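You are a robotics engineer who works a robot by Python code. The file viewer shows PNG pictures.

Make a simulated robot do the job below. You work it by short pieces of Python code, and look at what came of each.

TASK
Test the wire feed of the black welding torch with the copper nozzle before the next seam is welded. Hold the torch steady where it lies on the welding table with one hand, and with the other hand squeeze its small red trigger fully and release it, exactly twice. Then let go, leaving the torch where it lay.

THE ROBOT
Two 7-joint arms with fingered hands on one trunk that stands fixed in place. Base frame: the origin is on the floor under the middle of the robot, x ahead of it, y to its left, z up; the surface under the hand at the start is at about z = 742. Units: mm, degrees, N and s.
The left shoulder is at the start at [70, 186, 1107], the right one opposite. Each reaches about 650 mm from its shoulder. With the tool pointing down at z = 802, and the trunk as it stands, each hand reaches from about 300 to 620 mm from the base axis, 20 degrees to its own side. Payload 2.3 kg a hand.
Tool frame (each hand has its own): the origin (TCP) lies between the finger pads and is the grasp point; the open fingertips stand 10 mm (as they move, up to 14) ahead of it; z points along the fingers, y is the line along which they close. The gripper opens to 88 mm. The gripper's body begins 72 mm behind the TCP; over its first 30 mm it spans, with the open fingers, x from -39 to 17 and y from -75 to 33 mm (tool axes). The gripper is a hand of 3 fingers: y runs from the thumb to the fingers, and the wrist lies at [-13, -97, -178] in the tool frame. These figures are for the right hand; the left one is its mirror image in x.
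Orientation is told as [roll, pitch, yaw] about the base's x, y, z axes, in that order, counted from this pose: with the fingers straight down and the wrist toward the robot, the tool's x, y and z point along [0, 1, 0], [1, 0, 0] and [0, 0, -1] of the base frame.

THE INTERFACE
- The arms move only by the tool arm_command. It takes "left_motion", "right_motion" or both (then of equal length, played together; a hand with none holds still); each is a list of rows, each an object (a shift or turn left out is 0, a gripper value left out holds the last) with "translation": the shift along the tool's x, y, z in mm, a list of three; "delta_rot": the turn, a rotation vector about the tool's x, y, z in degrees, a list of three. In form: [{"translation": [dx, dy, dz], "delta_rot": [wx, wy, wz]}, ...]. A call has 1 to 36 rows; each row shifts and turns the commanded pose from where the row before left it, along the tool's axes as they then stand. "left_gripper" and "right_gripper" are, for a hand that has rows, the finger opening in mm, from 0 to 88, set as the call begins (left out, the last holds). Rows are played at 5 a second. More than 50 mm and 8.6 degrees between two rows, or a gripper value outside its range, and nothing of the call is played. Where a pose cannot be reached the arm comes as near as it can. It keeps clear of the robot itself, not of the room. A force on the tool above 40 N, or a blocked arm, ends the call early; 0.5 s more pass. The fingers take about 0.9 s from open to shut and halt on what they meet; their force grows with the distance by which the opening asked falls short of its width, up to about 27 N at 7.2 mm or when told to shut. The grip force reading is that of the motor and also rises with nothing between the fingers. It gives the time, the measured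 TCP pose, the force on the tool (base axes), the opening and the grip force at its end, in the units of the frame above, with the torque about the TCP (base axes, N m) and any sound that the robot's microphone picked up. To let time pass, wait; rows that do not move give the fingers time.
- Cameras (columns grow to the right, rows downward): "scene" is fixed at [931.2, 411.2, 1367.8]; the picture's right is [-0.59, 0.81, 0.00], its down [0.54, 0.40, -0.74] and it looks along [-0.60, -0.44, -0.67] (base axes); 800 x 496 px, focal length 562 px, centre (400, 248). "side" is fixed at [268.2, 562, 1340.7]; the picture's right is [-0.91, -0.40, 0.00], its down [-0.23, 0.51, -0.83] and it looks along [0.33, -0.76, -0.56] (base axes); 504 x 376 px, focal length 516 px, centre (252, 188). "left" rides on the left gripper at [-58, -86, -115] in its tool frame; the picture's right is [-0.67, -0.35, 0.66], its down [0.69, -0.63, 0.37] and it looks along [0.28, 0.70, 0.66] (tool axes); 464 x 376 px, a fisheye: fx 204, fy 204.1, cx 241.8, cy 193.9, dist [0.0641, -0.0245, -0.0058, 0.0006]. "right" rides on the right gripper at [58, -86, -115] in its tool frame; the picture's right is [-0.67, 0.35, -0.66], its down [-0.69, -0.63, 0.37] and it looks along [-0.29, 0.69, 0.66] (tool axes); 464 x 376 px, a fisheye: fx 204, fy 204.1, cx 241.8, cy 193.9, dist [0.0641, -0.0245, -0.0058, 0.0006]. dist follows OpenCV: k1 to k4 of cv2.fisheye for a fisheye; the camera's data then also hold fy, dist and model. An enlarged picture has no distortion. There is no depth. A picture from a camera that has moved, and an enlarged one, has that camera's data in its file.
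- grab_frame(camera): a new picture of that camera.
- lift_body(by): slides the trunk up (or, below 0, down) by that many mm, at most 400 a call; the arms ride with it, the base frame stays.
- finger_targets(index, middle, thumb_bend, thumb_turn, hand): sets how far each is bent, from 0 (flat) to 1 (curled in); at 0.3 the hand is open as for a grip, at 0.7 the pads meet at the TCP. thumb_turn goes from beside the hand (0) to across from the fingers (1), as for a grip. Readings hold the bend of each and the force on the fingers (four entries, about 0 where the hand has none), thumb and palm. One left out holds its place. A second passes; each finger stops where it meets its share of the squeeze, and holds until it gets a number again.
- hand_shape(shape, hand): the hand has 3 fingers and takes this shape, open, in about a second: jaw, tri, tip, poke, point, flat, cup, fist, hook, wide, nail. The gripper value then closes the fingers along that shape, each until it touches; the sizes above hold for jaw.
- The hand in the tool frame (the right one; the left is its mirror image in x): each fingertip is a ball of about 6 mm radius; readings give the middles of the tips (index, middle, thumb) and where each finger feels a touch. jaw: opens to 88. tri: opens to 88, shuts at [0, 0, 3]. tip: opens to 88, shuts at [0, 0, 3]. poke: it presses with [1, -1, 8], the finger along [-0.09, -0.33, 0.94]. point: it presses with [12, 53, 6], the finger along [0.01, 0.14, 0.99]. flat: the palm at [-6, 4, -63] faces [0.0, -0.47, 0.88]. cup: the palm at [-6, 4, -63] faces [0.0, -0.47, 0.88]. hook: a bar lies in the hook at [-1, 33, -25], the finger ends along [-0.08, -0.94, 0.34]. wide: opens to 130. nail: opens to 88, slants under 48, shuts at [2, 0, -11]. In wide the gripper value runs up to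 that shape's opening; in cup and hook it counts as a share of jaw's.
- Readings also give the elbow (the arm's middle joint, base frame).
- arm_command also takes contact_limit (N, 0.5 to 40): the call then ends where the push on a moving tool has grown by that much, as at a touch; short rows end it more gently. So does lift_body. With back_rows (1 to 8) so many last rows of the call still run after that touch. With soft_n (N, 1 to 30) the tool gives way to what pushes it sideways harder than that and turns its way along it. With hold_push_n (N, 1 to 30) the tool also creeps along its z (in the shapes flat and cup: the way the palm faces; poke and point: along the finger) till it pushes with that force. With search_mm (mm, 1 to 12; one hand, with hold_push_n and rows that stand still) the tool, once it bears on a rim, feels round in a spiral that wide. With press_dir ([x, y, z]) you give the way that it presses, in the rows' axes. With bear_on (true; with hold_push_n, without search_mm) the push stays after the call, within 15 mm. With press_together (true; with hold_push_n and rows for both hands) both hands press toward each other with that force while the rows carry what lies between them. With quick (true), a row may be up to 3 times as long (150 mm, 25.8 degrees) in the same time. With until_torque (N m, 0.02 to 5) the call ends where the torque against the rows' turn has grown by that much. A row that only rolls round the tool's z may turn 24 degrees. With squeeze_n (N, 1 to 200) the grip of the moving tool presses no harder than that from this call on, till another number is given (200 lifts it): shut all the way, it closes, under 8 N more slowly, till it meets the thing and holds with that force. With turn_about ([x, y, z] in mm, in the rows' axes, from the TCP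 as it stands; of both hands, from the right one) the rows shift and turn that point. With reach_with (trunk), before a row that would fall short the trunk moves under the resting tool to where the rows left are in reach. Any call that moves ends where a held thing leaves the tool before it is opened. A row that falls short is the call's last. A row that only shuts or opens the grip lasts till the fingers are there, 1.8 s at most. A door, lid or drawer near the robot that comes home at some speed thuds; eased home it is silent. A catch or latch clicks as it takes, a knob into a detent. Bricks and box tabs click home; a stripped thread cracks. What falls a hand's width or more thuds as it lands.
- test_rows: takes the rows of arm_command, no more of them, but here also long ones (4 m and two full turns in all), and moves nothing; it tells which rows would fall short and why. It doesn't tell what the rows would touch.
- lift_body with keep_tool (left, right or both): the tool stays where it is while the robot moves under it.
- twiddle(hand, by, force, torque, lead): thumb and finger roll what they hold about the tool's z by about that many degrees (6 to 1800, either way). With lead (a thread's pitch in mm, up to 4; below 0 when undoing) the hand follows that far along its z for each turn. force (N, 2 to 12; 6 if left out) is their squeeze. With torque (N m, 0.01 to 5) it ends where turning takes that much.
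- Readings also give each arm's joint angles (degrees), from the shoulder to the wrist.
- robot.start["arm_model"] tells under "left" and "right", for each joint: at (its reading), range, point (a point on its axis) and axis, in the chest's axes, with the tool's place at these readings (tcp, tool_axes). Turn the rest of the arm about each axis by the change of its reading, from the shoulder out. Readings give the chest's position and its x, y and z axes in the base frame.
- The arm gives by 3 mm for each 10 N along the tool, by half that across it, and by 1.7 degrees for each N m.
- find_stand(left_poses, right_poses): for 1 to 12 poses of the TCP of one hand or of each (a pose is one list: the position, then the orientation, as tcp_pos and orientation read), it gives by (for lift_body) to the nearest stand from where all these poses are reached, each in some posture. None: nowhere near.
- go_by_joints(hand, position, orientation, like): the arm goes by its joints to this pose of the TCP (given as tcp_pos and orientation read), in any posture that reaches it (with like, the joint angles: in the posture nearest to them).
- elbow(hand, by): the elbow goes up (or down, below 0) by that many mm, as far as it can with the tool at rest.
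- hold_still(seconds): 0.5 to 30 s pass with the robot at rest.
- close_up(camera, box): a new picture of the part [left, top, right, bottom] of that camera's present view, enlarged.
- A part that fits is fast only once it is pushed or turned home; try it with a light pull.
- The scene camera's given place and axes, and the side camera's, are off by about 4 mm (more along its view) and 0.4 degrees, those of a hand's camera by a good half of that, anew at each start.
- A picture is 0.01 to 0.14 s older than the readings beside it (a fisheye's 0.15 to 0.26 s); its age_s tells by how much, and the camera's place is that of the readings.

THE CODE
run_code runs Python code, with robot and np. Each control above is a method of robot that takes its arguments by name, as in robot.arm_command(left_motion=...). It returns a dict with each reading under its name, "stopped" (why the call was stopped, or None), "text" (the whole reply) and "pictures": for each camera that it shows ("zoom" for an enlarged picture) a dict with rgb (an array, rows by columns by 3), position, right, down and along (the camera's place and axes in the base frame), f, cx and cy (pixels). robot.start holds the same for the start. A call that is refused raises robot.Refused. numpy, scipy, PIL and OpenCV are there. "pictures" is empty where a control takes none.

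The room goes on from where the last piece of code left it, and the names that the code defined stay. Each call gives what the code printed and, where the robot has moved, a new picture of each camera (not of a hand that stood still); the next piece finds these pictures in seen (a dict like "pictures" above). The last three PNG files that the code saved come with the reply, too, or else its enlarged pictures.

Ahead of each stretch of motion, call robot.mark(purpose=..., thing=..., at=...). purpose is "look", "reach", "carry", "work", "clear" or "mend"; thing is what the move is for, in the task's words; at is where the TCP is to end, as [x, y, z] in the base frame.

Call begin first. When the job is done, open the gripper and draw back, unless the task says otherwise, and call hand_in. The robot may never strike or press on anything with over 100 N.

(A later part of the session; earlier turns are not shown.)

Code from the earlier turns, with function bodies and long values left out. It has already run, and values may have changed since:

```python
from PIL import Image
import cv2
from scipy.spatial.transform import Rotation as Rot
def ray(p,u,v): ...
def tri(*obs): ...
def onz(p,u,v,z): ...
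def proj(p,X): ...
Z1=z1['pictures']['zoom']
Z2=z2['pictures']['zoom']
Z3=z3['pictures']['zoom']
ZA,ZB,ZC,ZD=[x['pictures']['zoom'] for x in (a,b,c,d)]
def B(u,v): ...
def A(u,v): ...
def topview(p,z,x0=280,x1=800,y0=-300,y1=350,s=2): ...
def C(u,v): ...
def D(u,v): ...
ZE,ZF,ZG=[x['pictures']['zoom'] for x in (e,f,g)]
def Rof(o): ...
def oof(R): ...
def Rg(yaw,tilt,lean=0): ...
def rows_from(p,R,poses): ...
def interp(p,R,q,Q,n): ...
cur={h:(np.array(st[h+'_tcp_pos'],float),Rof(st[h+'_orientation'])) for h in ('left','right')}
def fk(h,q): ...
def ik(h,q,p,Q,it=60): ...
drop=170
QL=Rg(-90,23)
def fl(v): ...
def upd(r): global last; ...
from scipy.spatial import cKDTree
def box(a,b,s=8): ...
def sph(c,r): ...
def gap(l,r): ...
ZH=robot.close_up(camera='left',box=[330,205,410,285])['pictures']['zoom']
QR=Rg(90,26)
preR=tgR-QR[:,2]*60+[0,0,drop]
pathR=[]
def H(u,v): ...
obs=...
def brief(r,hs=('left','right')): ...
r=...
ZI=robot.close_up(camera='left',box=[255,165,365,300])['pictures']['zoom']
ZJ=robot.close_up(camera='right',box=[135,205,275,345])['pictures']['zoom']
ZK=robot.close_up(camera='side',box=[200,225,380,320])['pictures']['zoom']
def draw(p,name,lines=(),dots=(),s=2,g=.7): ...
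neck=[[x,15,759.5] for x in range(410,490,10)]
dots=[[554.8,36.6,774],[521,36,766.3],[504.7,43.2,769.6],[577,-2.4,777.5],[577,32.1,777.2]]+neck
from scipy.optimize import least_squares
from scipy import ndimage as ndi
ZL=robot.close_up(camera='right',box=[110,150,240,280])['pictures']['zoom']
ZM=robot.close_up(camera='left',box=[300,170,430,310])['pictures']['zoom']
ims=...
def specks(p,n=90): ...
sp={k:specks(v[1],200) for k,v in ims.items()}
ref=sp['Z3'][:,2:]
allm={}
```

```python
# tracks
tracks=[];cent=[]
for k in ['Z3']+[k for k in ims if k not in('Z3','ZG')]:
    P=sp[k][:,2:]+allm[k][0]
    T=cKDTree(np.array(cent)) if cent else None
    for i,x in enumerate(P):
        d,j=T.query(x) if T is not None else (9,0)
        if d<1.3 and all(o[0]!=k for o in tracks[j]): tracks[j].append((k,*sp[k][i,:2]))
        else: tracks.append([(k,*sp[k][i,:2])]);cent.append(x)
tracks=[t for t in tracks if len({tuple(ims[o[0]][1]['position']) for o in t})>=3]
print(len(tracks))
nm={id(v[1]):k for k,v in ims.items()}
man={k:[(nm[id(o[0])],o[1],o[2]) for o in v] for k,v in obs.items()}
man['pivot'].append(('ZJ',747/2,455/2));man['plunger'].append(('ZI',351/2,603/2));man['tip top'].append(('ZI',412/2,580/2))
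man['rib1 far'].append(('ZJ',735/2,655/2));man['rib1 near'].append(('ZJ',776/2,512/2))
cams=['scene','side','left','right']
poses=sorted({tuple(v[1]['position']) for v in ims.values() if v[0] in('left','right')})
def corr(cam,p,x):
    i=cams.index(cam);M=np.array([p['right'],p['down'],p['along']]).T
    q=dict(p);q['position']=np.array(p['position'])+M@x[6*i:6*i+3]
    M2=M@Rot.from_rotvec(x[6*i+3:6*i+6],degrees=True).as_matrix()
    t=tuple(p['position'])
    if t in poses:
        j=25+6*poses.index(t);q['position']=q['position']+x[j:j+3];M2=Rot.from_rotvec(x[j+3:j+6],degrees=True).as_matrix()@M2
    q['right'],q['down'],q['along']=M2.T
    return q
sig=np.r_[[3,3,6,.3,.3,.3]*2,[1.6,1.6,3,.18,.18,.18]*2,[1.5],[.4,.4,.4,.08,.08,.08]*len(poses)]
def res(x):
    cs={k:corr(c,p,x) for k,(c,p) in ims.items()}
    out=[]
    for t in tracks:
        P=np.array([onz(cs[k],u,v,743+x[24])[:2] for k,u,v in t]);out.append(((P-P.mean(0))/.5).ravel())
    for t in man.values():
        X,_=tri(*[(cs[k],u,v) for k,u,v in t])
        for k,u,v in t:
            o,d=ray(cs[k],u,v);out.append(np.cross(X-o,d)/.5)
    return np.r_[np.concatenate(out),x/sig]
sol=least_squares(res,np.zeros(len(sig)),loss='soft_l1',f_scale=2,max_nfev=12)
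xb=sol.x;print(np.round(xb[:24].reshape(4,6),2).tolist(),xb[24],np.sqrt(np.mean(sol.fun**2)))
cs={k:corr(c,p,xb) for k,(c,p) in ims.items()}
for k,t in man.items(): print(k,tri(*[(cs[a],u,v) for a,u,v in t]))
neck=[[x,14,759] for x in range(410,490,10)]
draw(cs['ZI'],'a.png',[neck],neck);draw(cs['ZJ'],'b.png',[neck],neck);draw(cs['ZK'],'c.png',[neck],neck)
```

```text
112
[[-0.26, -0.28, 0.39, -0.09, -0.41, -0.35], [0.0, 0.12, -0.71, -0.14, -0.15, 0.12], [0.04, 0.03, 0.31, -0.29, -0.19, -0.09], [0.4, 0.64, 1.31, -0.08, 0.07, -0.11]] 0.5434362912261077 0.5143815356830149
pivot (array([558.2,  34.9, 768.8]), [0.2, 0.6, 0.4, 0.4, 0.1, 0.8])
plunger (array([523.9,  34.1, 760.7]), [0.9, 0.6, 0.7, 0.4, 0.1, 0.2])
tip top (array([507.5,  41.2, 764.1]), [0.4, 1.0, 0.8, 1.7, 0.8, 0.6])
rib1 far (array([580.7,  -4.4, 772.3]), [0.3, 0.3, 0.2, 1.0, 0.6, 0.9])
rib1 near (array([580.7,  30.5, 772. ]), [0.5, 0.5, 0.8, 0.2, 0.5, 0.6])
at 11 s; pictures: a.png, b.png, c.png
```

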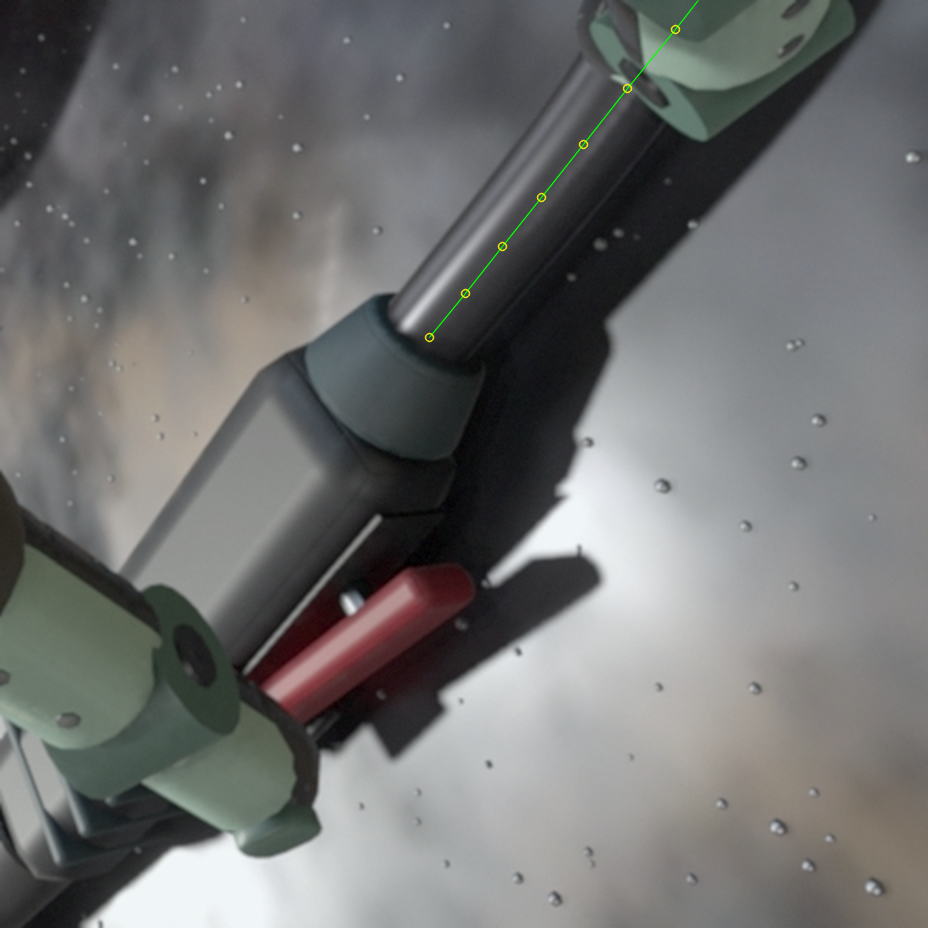

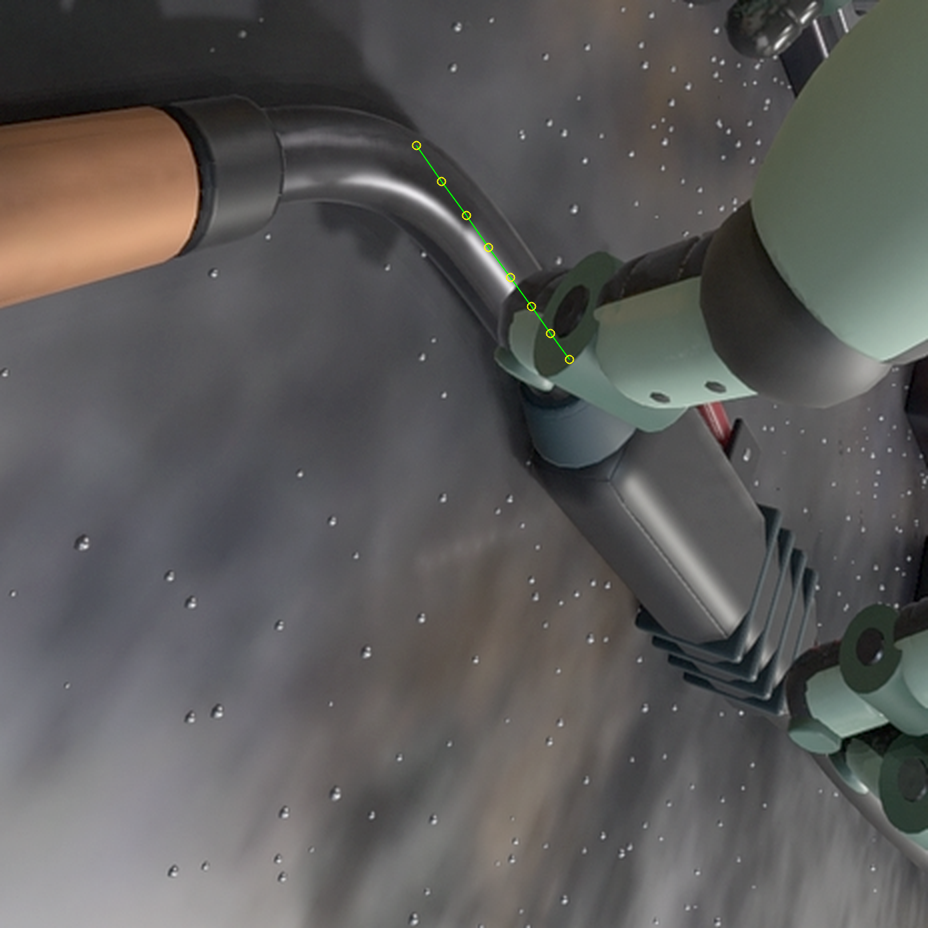

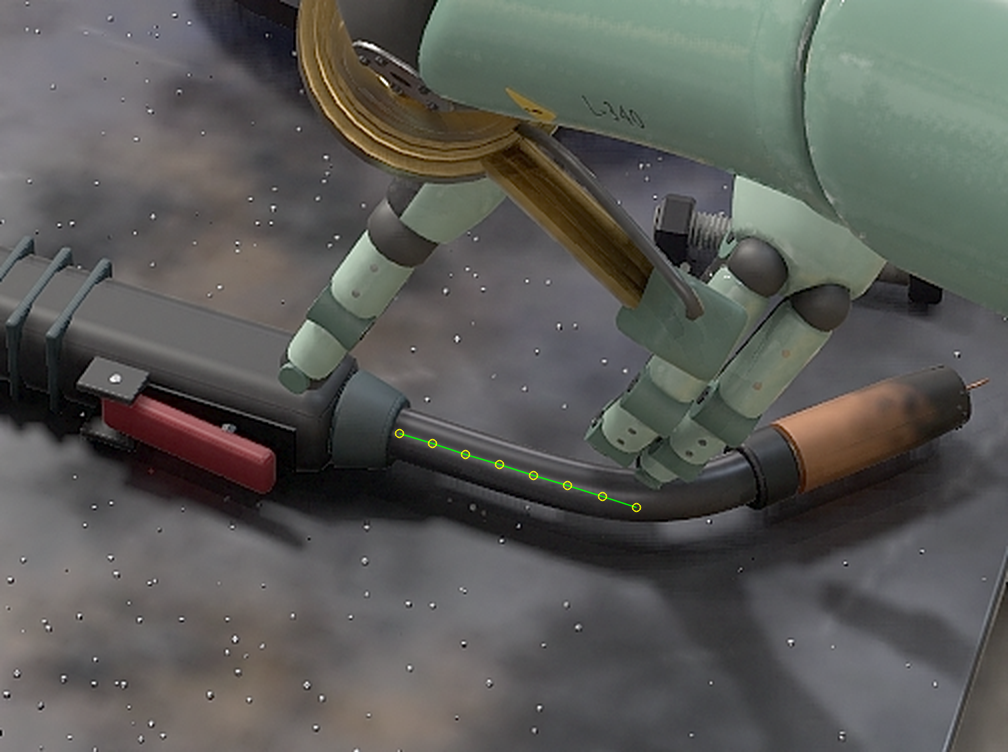

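```python
def ease(p,R,q,Q,n):
    w=Rot.from_matrix(R.T@Q).as_rotvec()
    ss=np.arange(1,n+1)/n;ss=ss*ss*(3-2*ss)
    return [(p+(np.array(q)-p)*s,R@Rot.from_rotvec(w*s).as_matrix()) for s in ss]
Z0=[{'translation':[0,0,0]}]
tgR=np.array([432.5,13.2,758.])
robot.mark(purpose='reach',thing='neck of the welding torch',at=fl(tgR))
r=upd(robot.arm_command(right_motion=rows_from(*cur['right'],ease(*cur['right'],tgR,QR,7))))
brief(r,['right'])
if not r['stopped'] and np.linalg.norm(cur['right'][0]-tgR)<2.5 and np.linalg.norm(r['right_ft_force'])<3:
    robot.mark(purpose='work',thing='hold the welding torch steady',at=fl(tgR))
    r=upd(robot.arm_command(right_motion=Z0,right_gripper=0,squeeze_n=18))
    print(r['text'])
```

```text
t 12.6 stopped None []
right tcp_pos=[432.7, 13.2, 757.0] orientation=[-26.1, 0.0, 90.3] ft_force=[-0.4, -0.1, 0.0] wrist_torque=[0.01, -0.01, 0.01] gripper_width=50.9 grasp_force=0.0 finger forces=[0.0, 0.0, 0.0, 0.0, 0.0, 0.0] fingertips=[[4.3, 30.7, 3.7], [-8.5, 31.0, 3.4], [-0.6, -31.9, 3.5]] bend=[0.47, 0.47, 0.47, 1.0]
time: 15.6
left_tcp_pos: [486.4, 21.1, 832.3]
left_orientation: [22.7, -0.1, -90.0]
left_ft_force: [0.4, 0.0, 0.7]
left_mean force: [-0.03, 0.08, -0.18]
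left_wrist_torque: [0.0, -0.01, 0.02]
left_gripper_width: 88.0
left_grasp_force: 0.0
left_shape: jaw
left_bend: [0.3, 0.3, 0.3, 0.97]
left_finger forces: [0.0, 0.0, 0.0, 0.1, 0.0, 0.0]
left_fingertips: [[-5.1, 49.7, 1.5], [9.0, 49.2, 3.8], [0.0, -49.7, 1.1]]
left_joint angles: [132.0, 12.6, 35.5, 80.9, -0.3, -31.7, -88.6]
left_elbow: [249.6, 221.3, 1074.2]
right_tcp_pos: [432.8, 13.5, 756.8]
right_orientation: [-26.1, 0.0, 90.3]
right_ft_force: [1.6, 0.8, -0.7]
right_mean force: [0.11, 0.18, 0.16]
right_wrist_torque: [0.02, -0.02, 0.03]
right_gripper_width: 7.2
right_grasp_force: 17.7
right_shape: jaw
right_bend: [0.69, 0.67, 0.65, 1.0]
right_finger forces: [11.5, 6.0, 0.0, 0.1, 16.8, 0.1]
right_fingertips: [[4.2, 7.2, 2.9], [-8.6, 9.5, 3.6], [0.0, -11.9, 1.9]]
right_touch: [[3.9, 5.0, 1.9], [-9.0, 5.9, 2.5], [-0.5, -8.9, 0.7]]
right_joint angles: [118.2, 19.7, 50.8, 103.8, -89.7, -15.4, -11.7]
right_elbow: [269.3, -247.8, 1026.6]
right joints allow a turn about the tool's z of: [0.0, 0.0]
trunk travel left (down, up): [-495.0, 345.0]
chest position: [6.4, -0.4, 937.5]
chest axes: [[1.0, -0.0001, -0.0071], [0.0001, 1.0, -0.0001], [0.0071, 0.0001, 1.0]]
at 16 s; pictures: scene, right, side
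```

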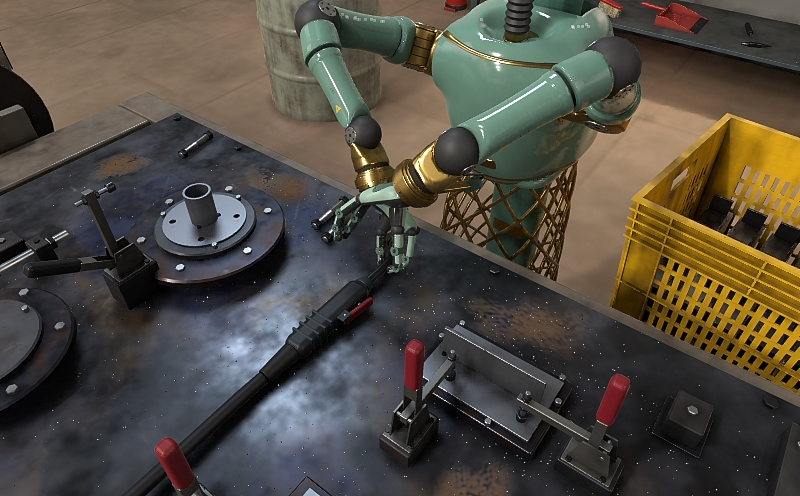

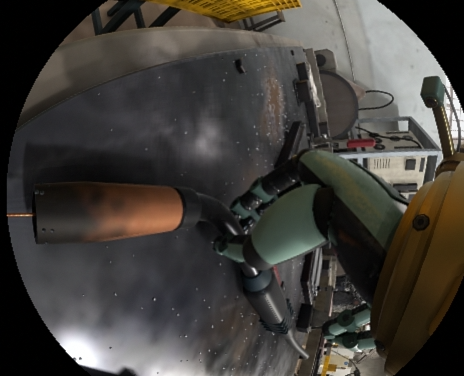

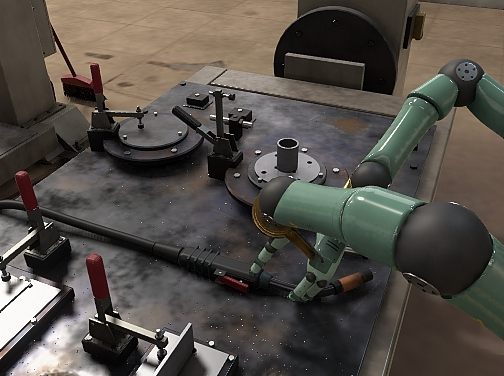

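```python
ZK2=robot.close_up(camera='side',box=[200,225,380,320])['pictures']['zoom']
ZA2=robot.close_up(camera='scene',box=[320,275,400,335])['pictures']['zoom']
ZI2=robot.close_up(camera='left',box=[255,165,365,300])['pictures']['zoom']
ZW0=robot.close_up(camera='right',box=[0,170,90,260])['pictures']['zoom']
Image.fromarray(ZK2['rgb']).resize((1008,752),Image.LANCZOS).save('a.png')
Image.fromarray(ZA2['rgb']).save('b.png')
Image.fromarray(np.hstack([ZI2['rgb'],ZW0['rgb']])).resize((1392,696),Image.LANCZOS).save('c.png')
tgL=np.array([516,19,761.])
pathL=ease(*cur['left'],tgL,QL,8)
print(robot.test_rows(left_motion=rows_from(*cur['left'],pathL))['text'])
print([round(gap(x,cur['right'])) for x in pathL])
```

```text
every row is in reach
left fingertips at the last pose, as now bent (base frame): [[512.0, -30.0, 758.0], [525.0, -31.0, 763.0], [516.0, 69.0, 761.0]]
[12, 13, 20, 24, 24, 17, 12, 10]
at 16 s; pictures: scene, side, a.png, b.png, c.png
```

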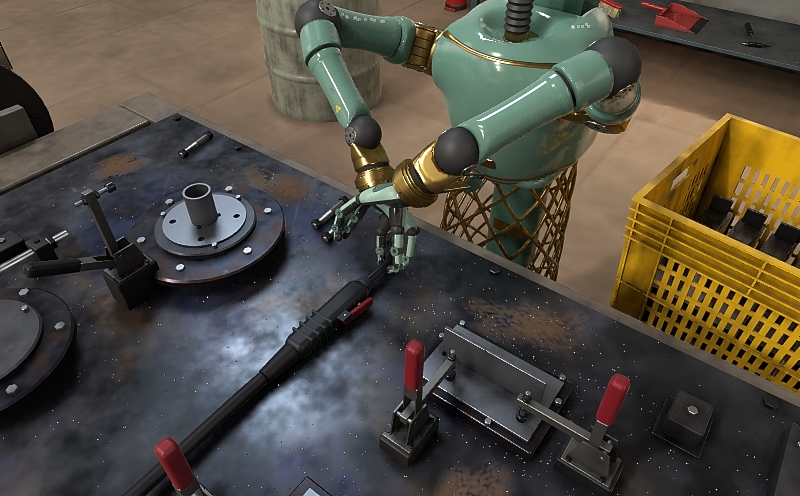

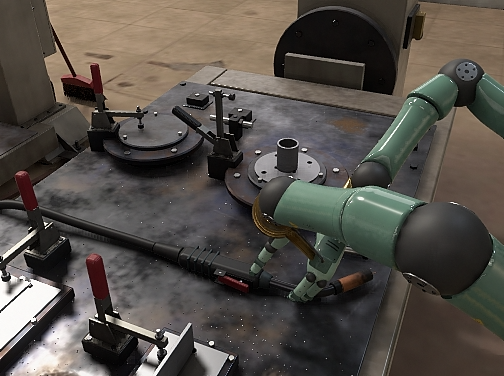

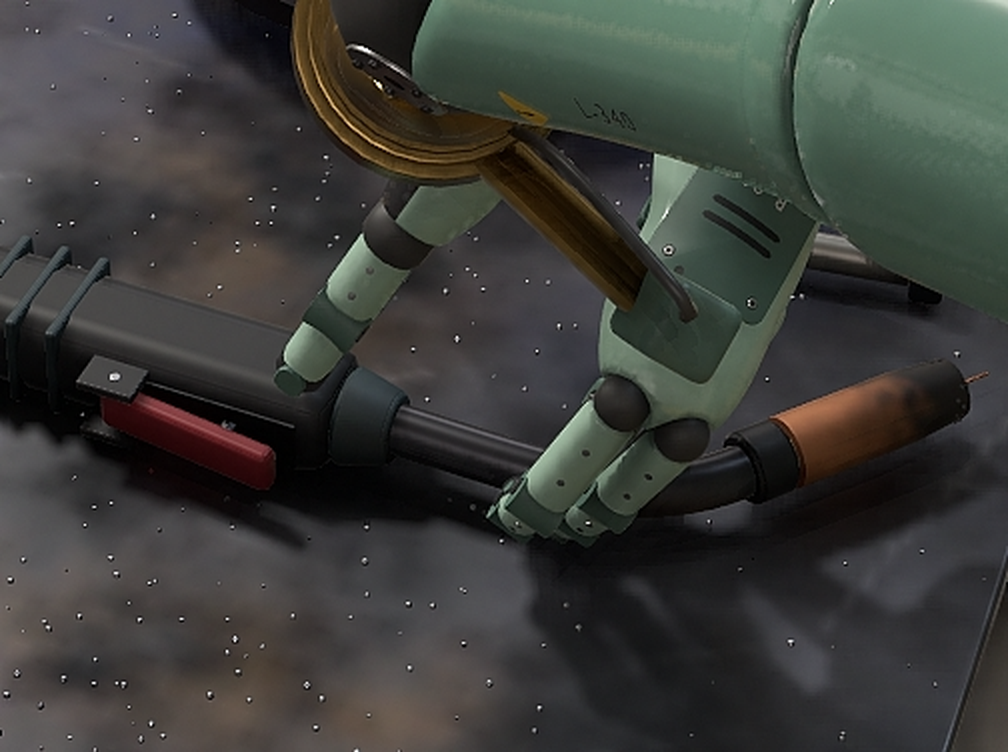

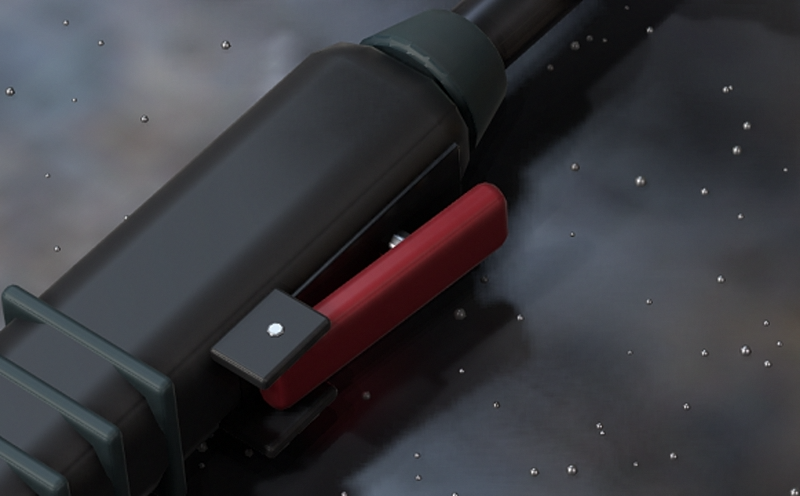

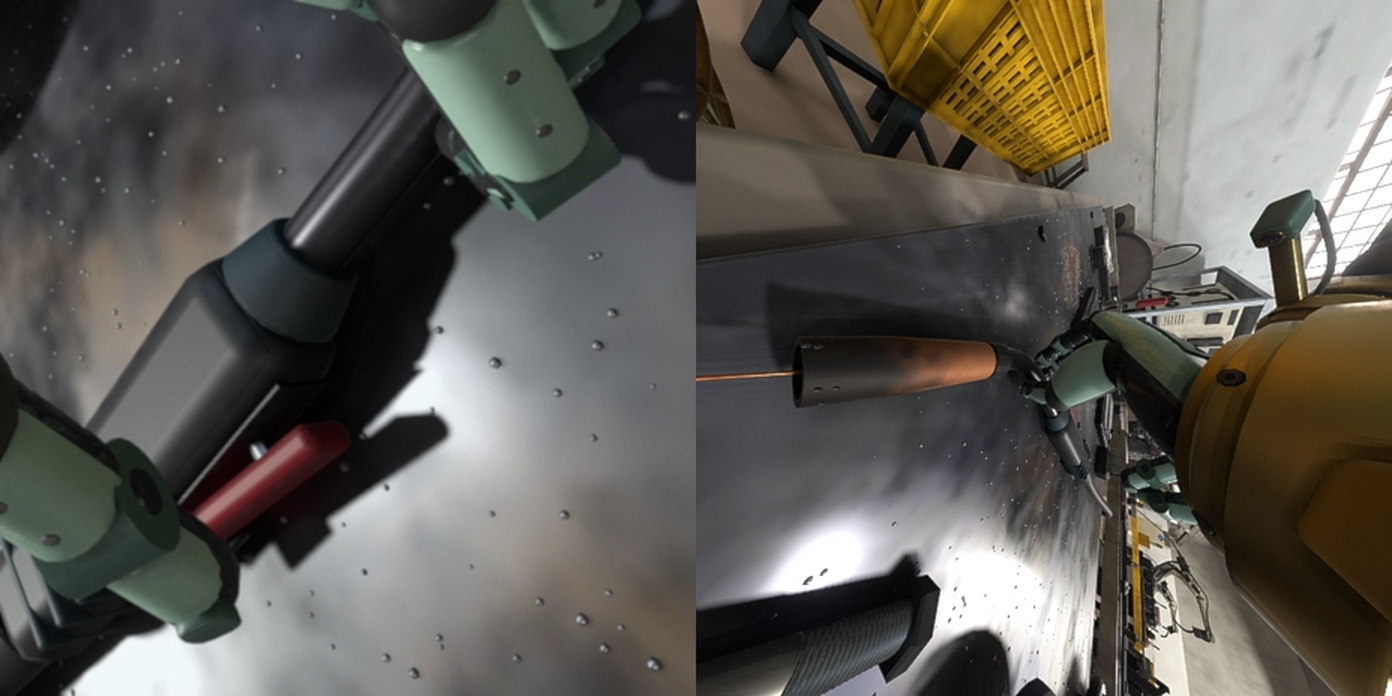

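```python
tgL=np.array([515.5,18.8,761.5])
pathL=ease(*cur['left'],tgL,QL,8)
robot.mark(purpose='reach',thing='red trigger of the welding torch',at=fl(tgL))
r=upd(robot.arm_command(left_motion=rows_from(*cur['left'],pathL),left_gripper=66))
brief(r)
def tips(r,h): return np.array(r[h+'_fingertips'])@cur[h][1].T+cur[h][0]
print(tips(r,'left'))
def shots():
    a=robot.close_up(camera='side',box=[195,245,285,312])['pictures']['zoom']
    b=robot.close_up(camera='scene',box=[320,270,400,330])['pictures']['zoom']
    c=robot.close_up(camera='left',box=[205,175,315,285])['pictures']['zoom']
    d=robot.close_up(camera='side',box=[325,250,405,310])['pictures']['zoom']
    Image.fromarray(np.hstack([a['rgb'],d['rgb']])).resize((1512,564),Image.LANCZOS).save('a.png')
    Image.fromarray(b['rgb']).save('b.png')
    Image.fromarray((255*(c['rgb']/255.)**.75).astype(np.uint8)).resize((928,928),Image.LANCZOS).save('c.png')
    return a,b,c,d
s0=shots()
```

```text
t 18.1 stopped None []
left tcp_pos=[514.4, 19.5, 762.4] orientation=[22.8, 0.1, -90.0] ft_force=[0.1, -0.4, -0.9] wrist_torque=[0.03, 0.01, -0.03] gripper_width=64.3 grasp_force=0.1 finger forces=[0.1, 0.0, 0.0, 0.1, 0.0, 0.0] fingertips=[[-5.4, 38.1, 2.5], [9.6, 40.0, 3.1], [0.7, -39.6, 2.3]] bend=[0.41, 0.4, 0.41, 0.99]
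right tcp_pos=[432.6, 13.5, 757.0] orientation=[-26.1, 0.0, 90.3] ft_force=[2.0, 0.5, -0.1] wrist_torque=[0.03, -0.03, 0.03] gripper_width=7.2 grasp_force=18.2 finger forces=[11.5, 5.9, 0.0, 0.0, 16.8, 0.0] fingertips=[[4.2, 7.2, 2.9], [-8.6, 9.5, 3.6], [0.0, -11.9, 1.9]] bend=[0.69, 0.66, 0.65, 1.0]
[[510.4 -18.6 757.9]
 [524.5 -20.5 763.2]
 [515.9  59.1 760.6]]
at 18 s; pictures: scene, left, side, a.png, b.png, c.png
```

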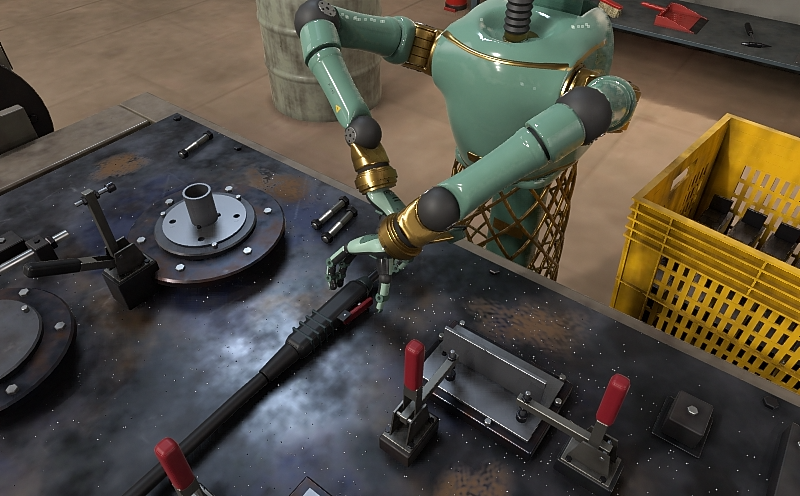

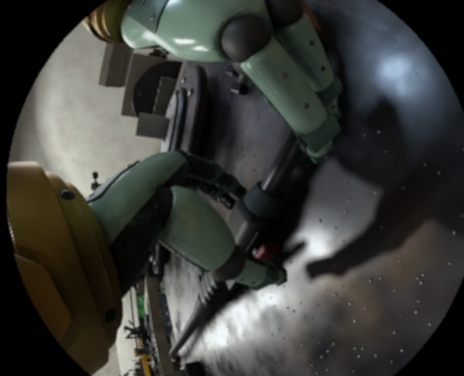

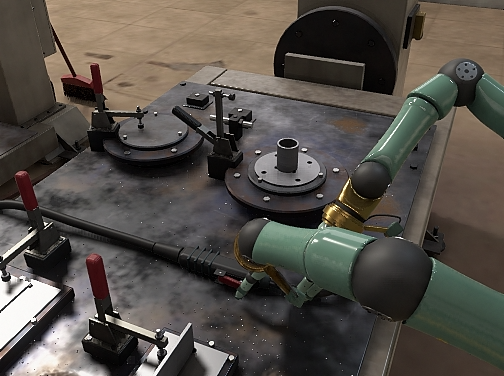

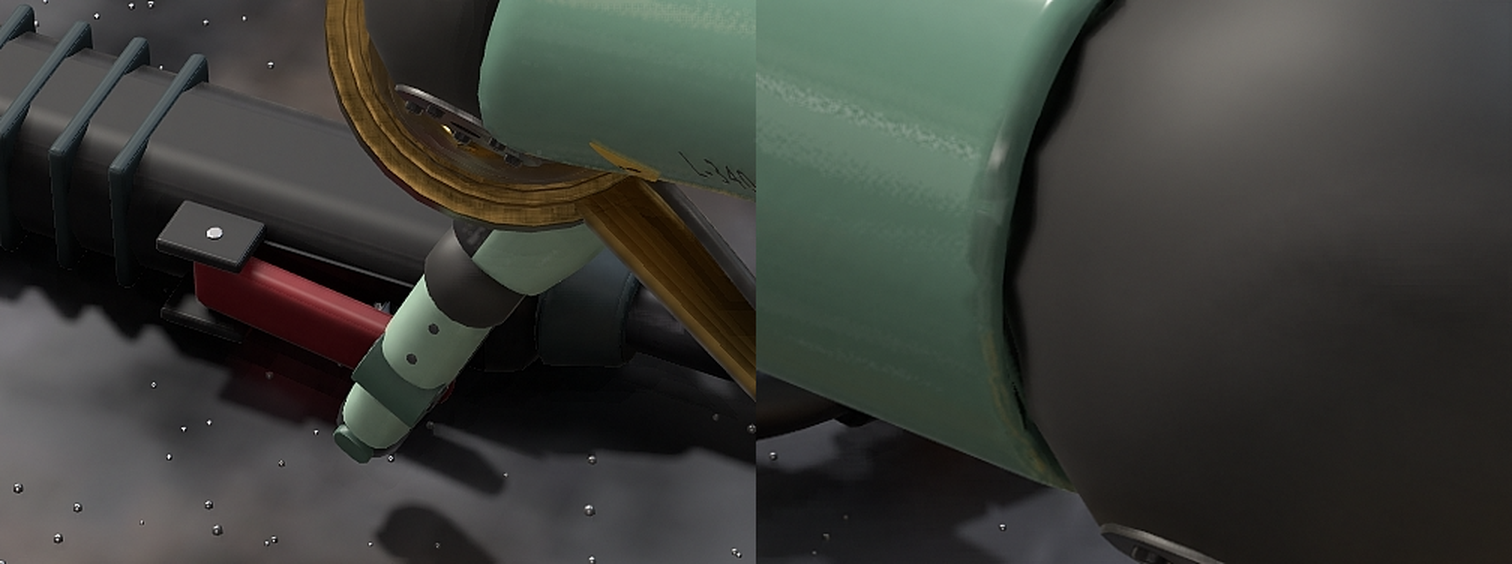

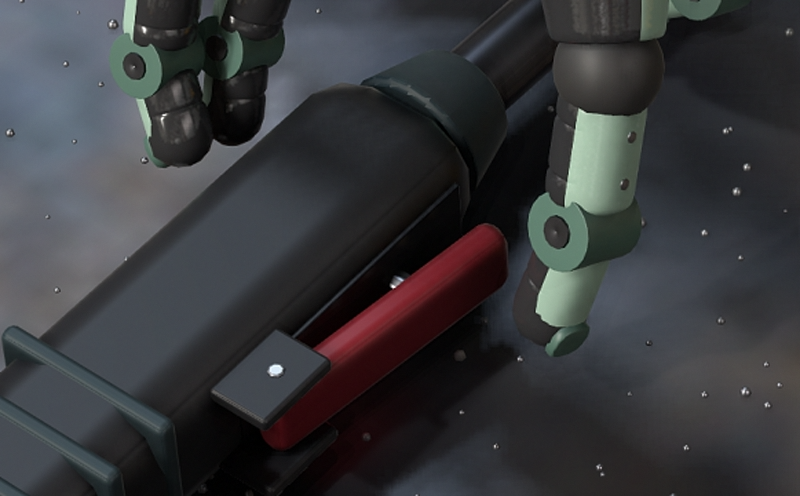

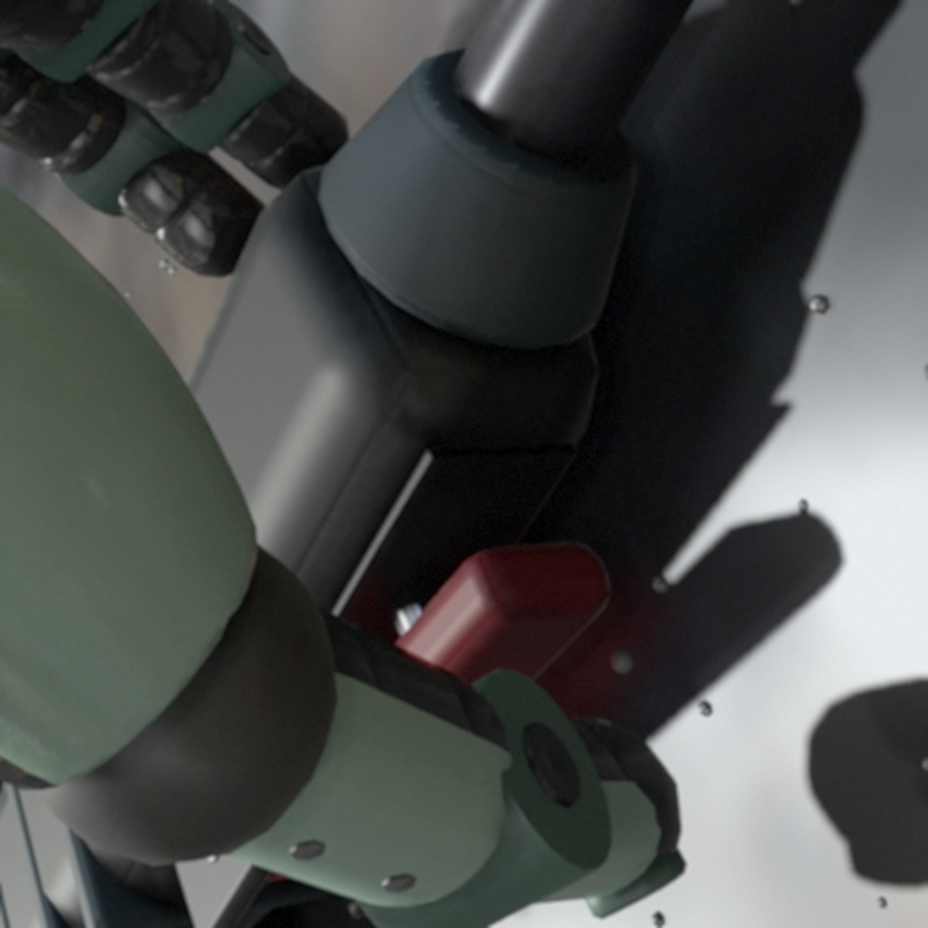

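```python
ca,cb,cc=corr('side',s0[0],xb),corr('scene',s0[1],xb),corr('left',s0[2],xb)
T=tips(last,'left')
face=[[516,43.5,764],[516,43.5,757],[516,43.5,750]]
draw(ca,'a.png',[face],list(T)+face);draw(cb,'b.png',[face],list(T)+face,s=1);draw(cc,'c.png',[face],list(T)+face)
```

```text
at 18 s; pictures: a.png, b.png, c.png
```

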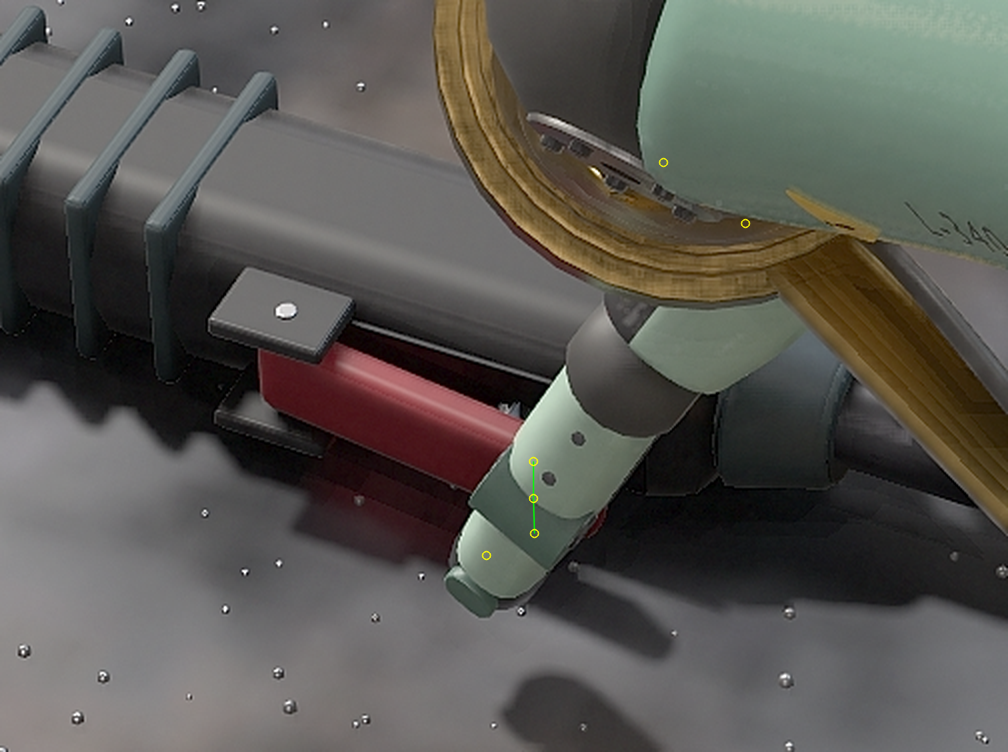

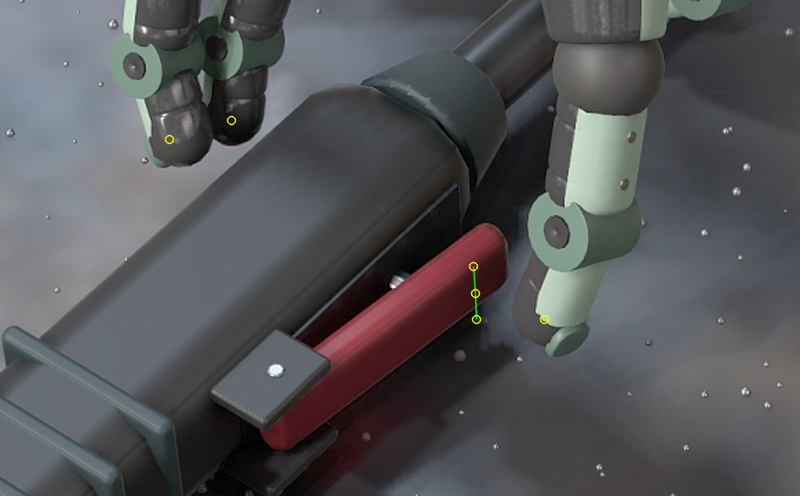

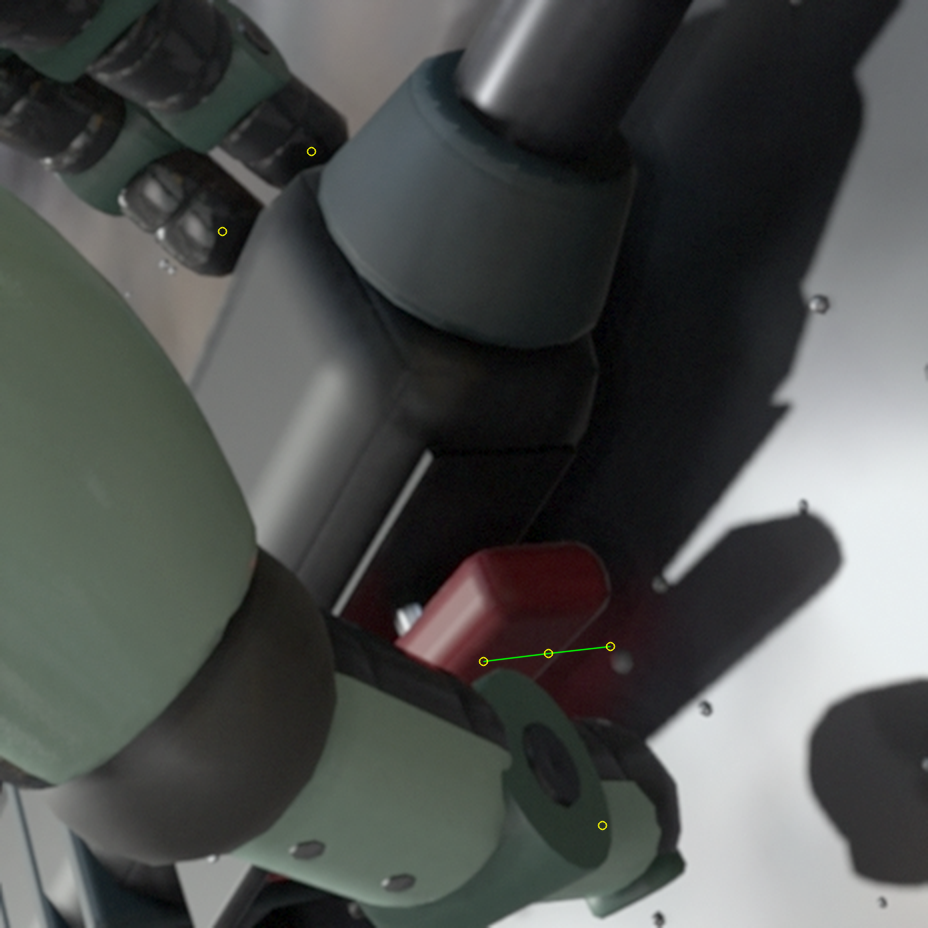

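```python
p,R=cur['left']
tg=p+np.array([1.2,-0.8,-1.5])
robot.mark(purpose='work',thing='squeeze the red trigger, first time',at=fl(tg))
r=upd(robot.arm_command(left_motion=rows_from(p,R,[(tg,R)])+Z0*6,left_gripper=0,squeeze_n=22))
print(r['text'])
print(tips(r,'left'))
def shots2():
    a=robot.close_up(camera='side',box=[195,245,285,312])['pictures']['zoom']
    b=robot.close_up(camera='scene',box=[320,270,400,330])['pictures']['zoom']
    c=robot.close_up(camera='left',box=[205,175,315,285])['pictures']['zoom']
    Image.fromarray(a['rgb']).resize((1008,752),Image.LANCZOS).save('a.png')
    Image.fromarray(b['rgb']).save('b.png')
    Image.fromarray((255*(c['rgb']/255.)**.75).astype(np.uint8)).resize((928,928),Image.LANCZOS).save('c.png')
    return a,b,c
s1=shots2()
```

```text
time: 19.9
left_tcp_pos: [516.1, 16.7, 761.1]
left_orientation: [22.8, 0.2, -90.0]
left_ft_force: [-0.1, -2.1, 0.4]
left_mean force: [0.1, -0.81, -0.05]
left_wrist_torque: [0.02, 0.01, 0.04]
left_gripper_width: 35.3
left_grasp_force: 22.0
left_shape: jaw
left_bend: [0.53, 0.53, 0.55, 1.0]
left_finger forces: [13.8, 8.4, 0.1, 0.1, 19.5, 0.0]
left_fingertips: [[-4.8, 24.5, 1.8], [9.0, 25.0, 2.7], [-0.2, -26.2, 3.2]]
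left_touch: [[-5.1, 20.8, 3.3], [8.9, 21.2, 2.9], [0.3, -22.7, 3.1]]
left_joint angles: [115.7, 9.7, 37.3, 69.3, -2.1, -28.5, -94.5]
left_elbow: [281.7, 213.5, 1020.1]
right_tcp_pos: [432.4, 13.4, 757.3]
right_orientation: [-26.1, 0.0, 90.3]
right_ft_force: [1.9, 2.5, 0.2]
right_mean force: [1.8, 0.53, 0.06]
right_wrist_torque: [0.01, -0.05, 0.02]
right_gripper_width: 7.2
right_grasp_force: 18.1
right_shape: jaw
right_bend: [0.69, 0.66, 0.65, 1.0]
right_finger forces: [11.5, 6.9, 0.1, 0.0, 16.3, 0.0]
right_fingertips: [[4.2, 7.2, 2.9], [-8.6, 9.5, 3.6], [0.0, -11.9, 1.9]]
right_touch: [[4.1, 5.3, 1.8], [-9.9, 7.3, 3.1], [0.1, -8.3, 1.2]]
right_joint angles: [118.4, 19.7, 50.8, 103.9, -89.9, -15.3, -11.4]
right_elbow: [271.4, -247.6, 1031.6]
left joints allow a turn about the tool's z of: [30.0, -90.0]
trunk travel left (down, up): [-495.0, 345.0]
chest position: [6.2, -0.2, 936.2]
chest axes: [[1.0, -0.0002, -0.0072], [0.0002, 1.0, 0.0005], [0.0072, -0.0005, 1.0]]
heard: click
[[512.4  -7.8 757.5]
 [525.4  -8.3 762. ]
 [517.2  42.9 758.2]]
at 20 s; pictures: scene, left, side, a.png, b.png, c.png
```

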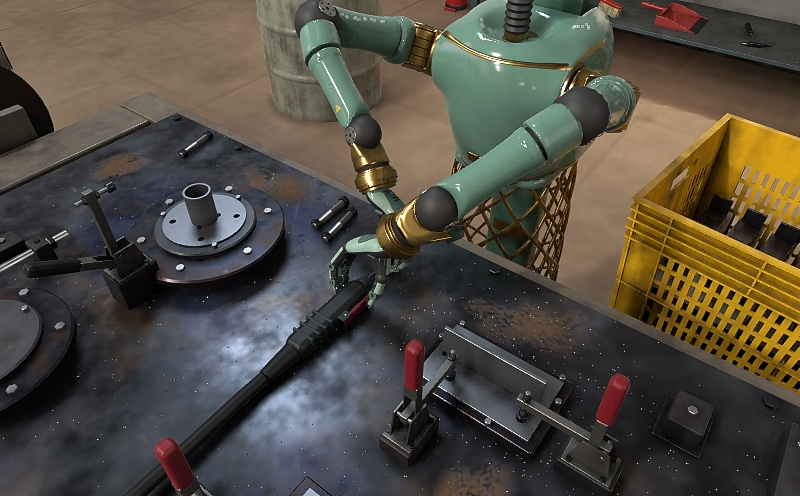

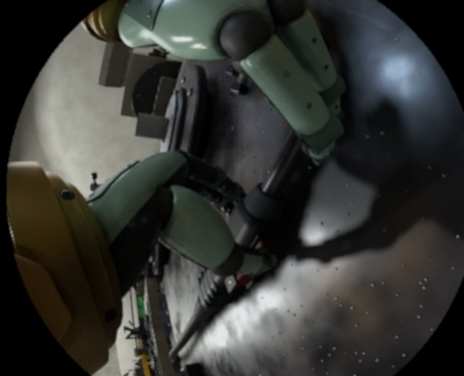

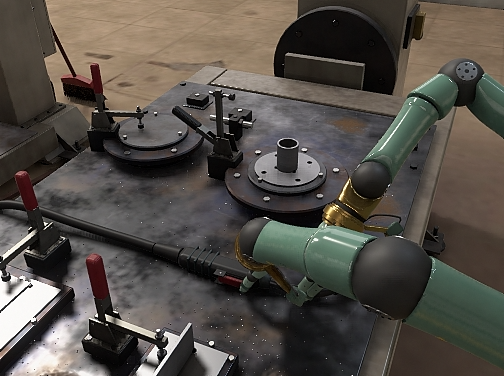

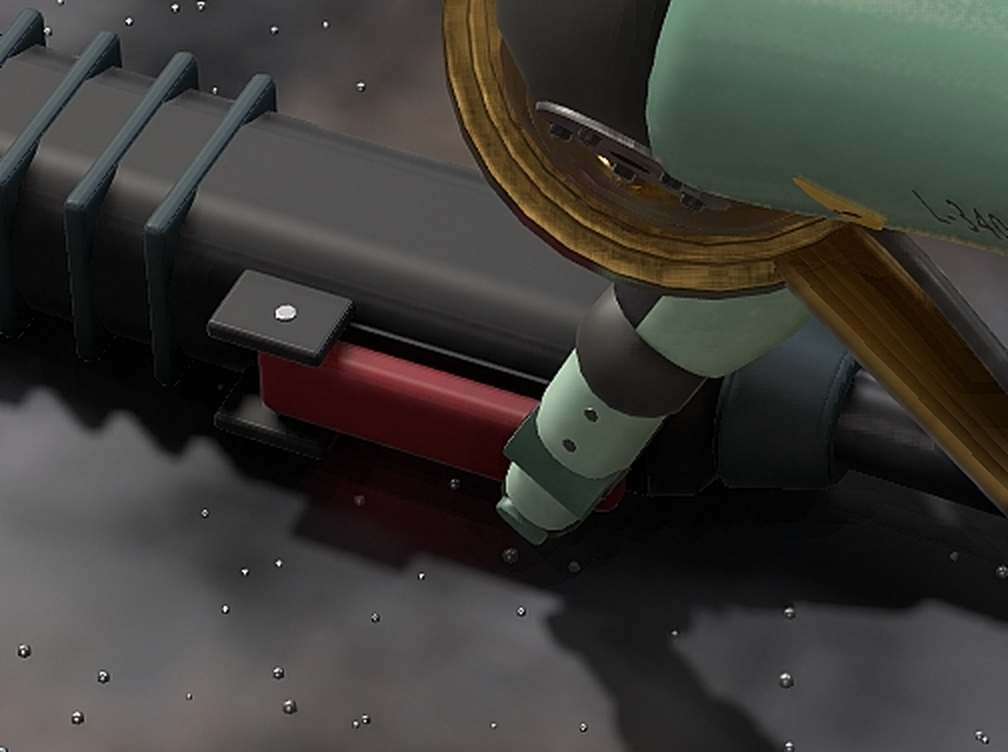

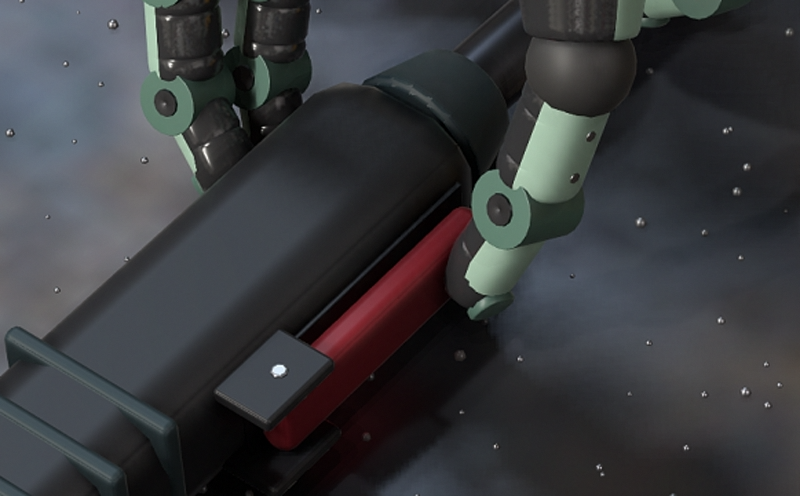

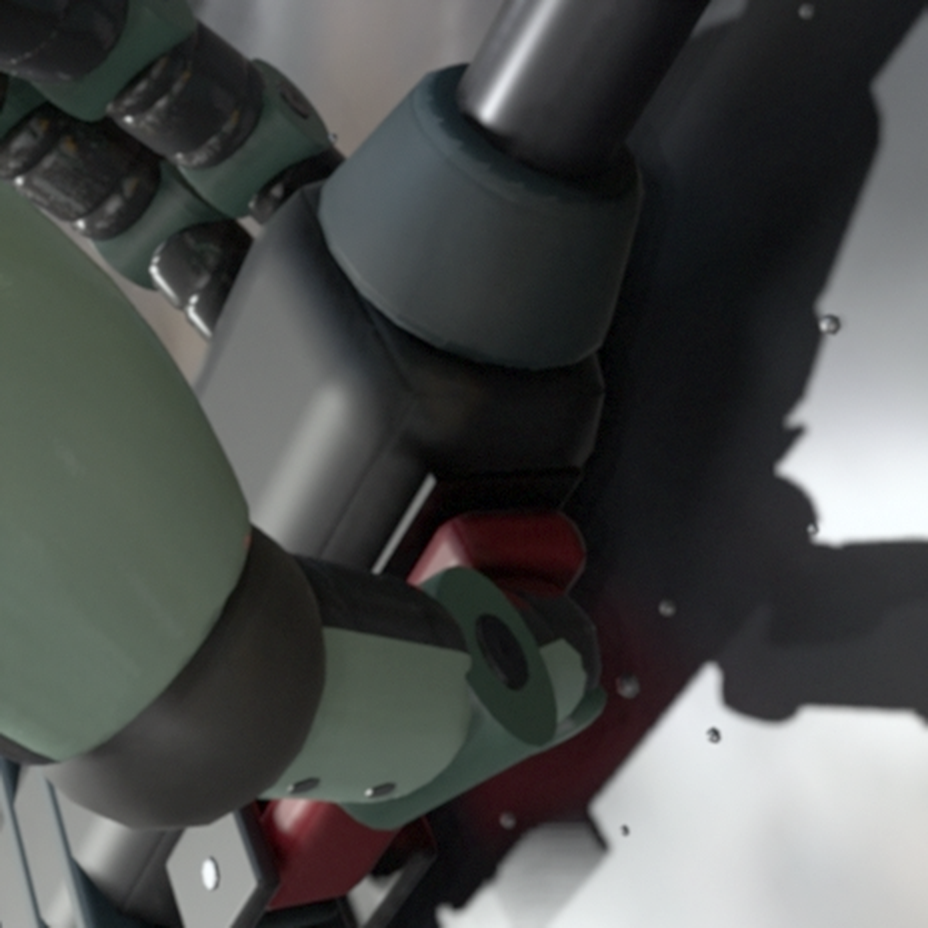

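```python
robot.mark(purpose='work',thing='release the red trigger, first time',at=fl(cur['left'][0]))
r=upd(robot.arm_command(left_motion=Z0*4,left_gripper=63))
brief(r);print([l for l in r['text'].split('\n') if 'heard' in l])
print(tips(r,'left'))
s2=shots2()
```

```text
t 21.6 stopped None []
left tcp_pos=[516.6, 18.4, 761.5] orientation=[22.8, 0.1, -90.0] ft_force=[0.3, 0.5, 0.4] wrist_torque=[0.0, -0.02, 0.01] gripper_width=65.5 grasp_force=0.0 finger forces=[0.0, 0.1, 0.1, 0.0, 0.1, 0.0] fingertips=[[-5.4, 37.6, 4.1], [9.9, 37.1, 4.0], [0.1, -39.2, 3.2]] bend=[0.41, 0.41, 0.4, 0.99]
right tcp_pos=[432.3, 13.9, 757.1] orientation=[-26.0, 0.0, 90.3] ft_force=[0.9, 0.4, -0.1] wrist_torque=[0.01, -0.03, 0.05] gripper_width=7.2 grasp_force=18.1 finger forces=[11.8, 6.4, 0.0, 0.0, 16.4, 0.1] fingertips=[[2.5, 8.0, 2.4], [-8.6, 9.5, 3.6], [0.0, -11.9, 1.9]] bend=[0.68, 0.66, 0.65, 1.0]
[]
[[513.2 -19.2 755.6]
 [527.3 -18.7 761.6]
 [517.9  57.6 758.7]]
at 22 s; pictures: scene, left, side, a.png, b.png, c.png
```

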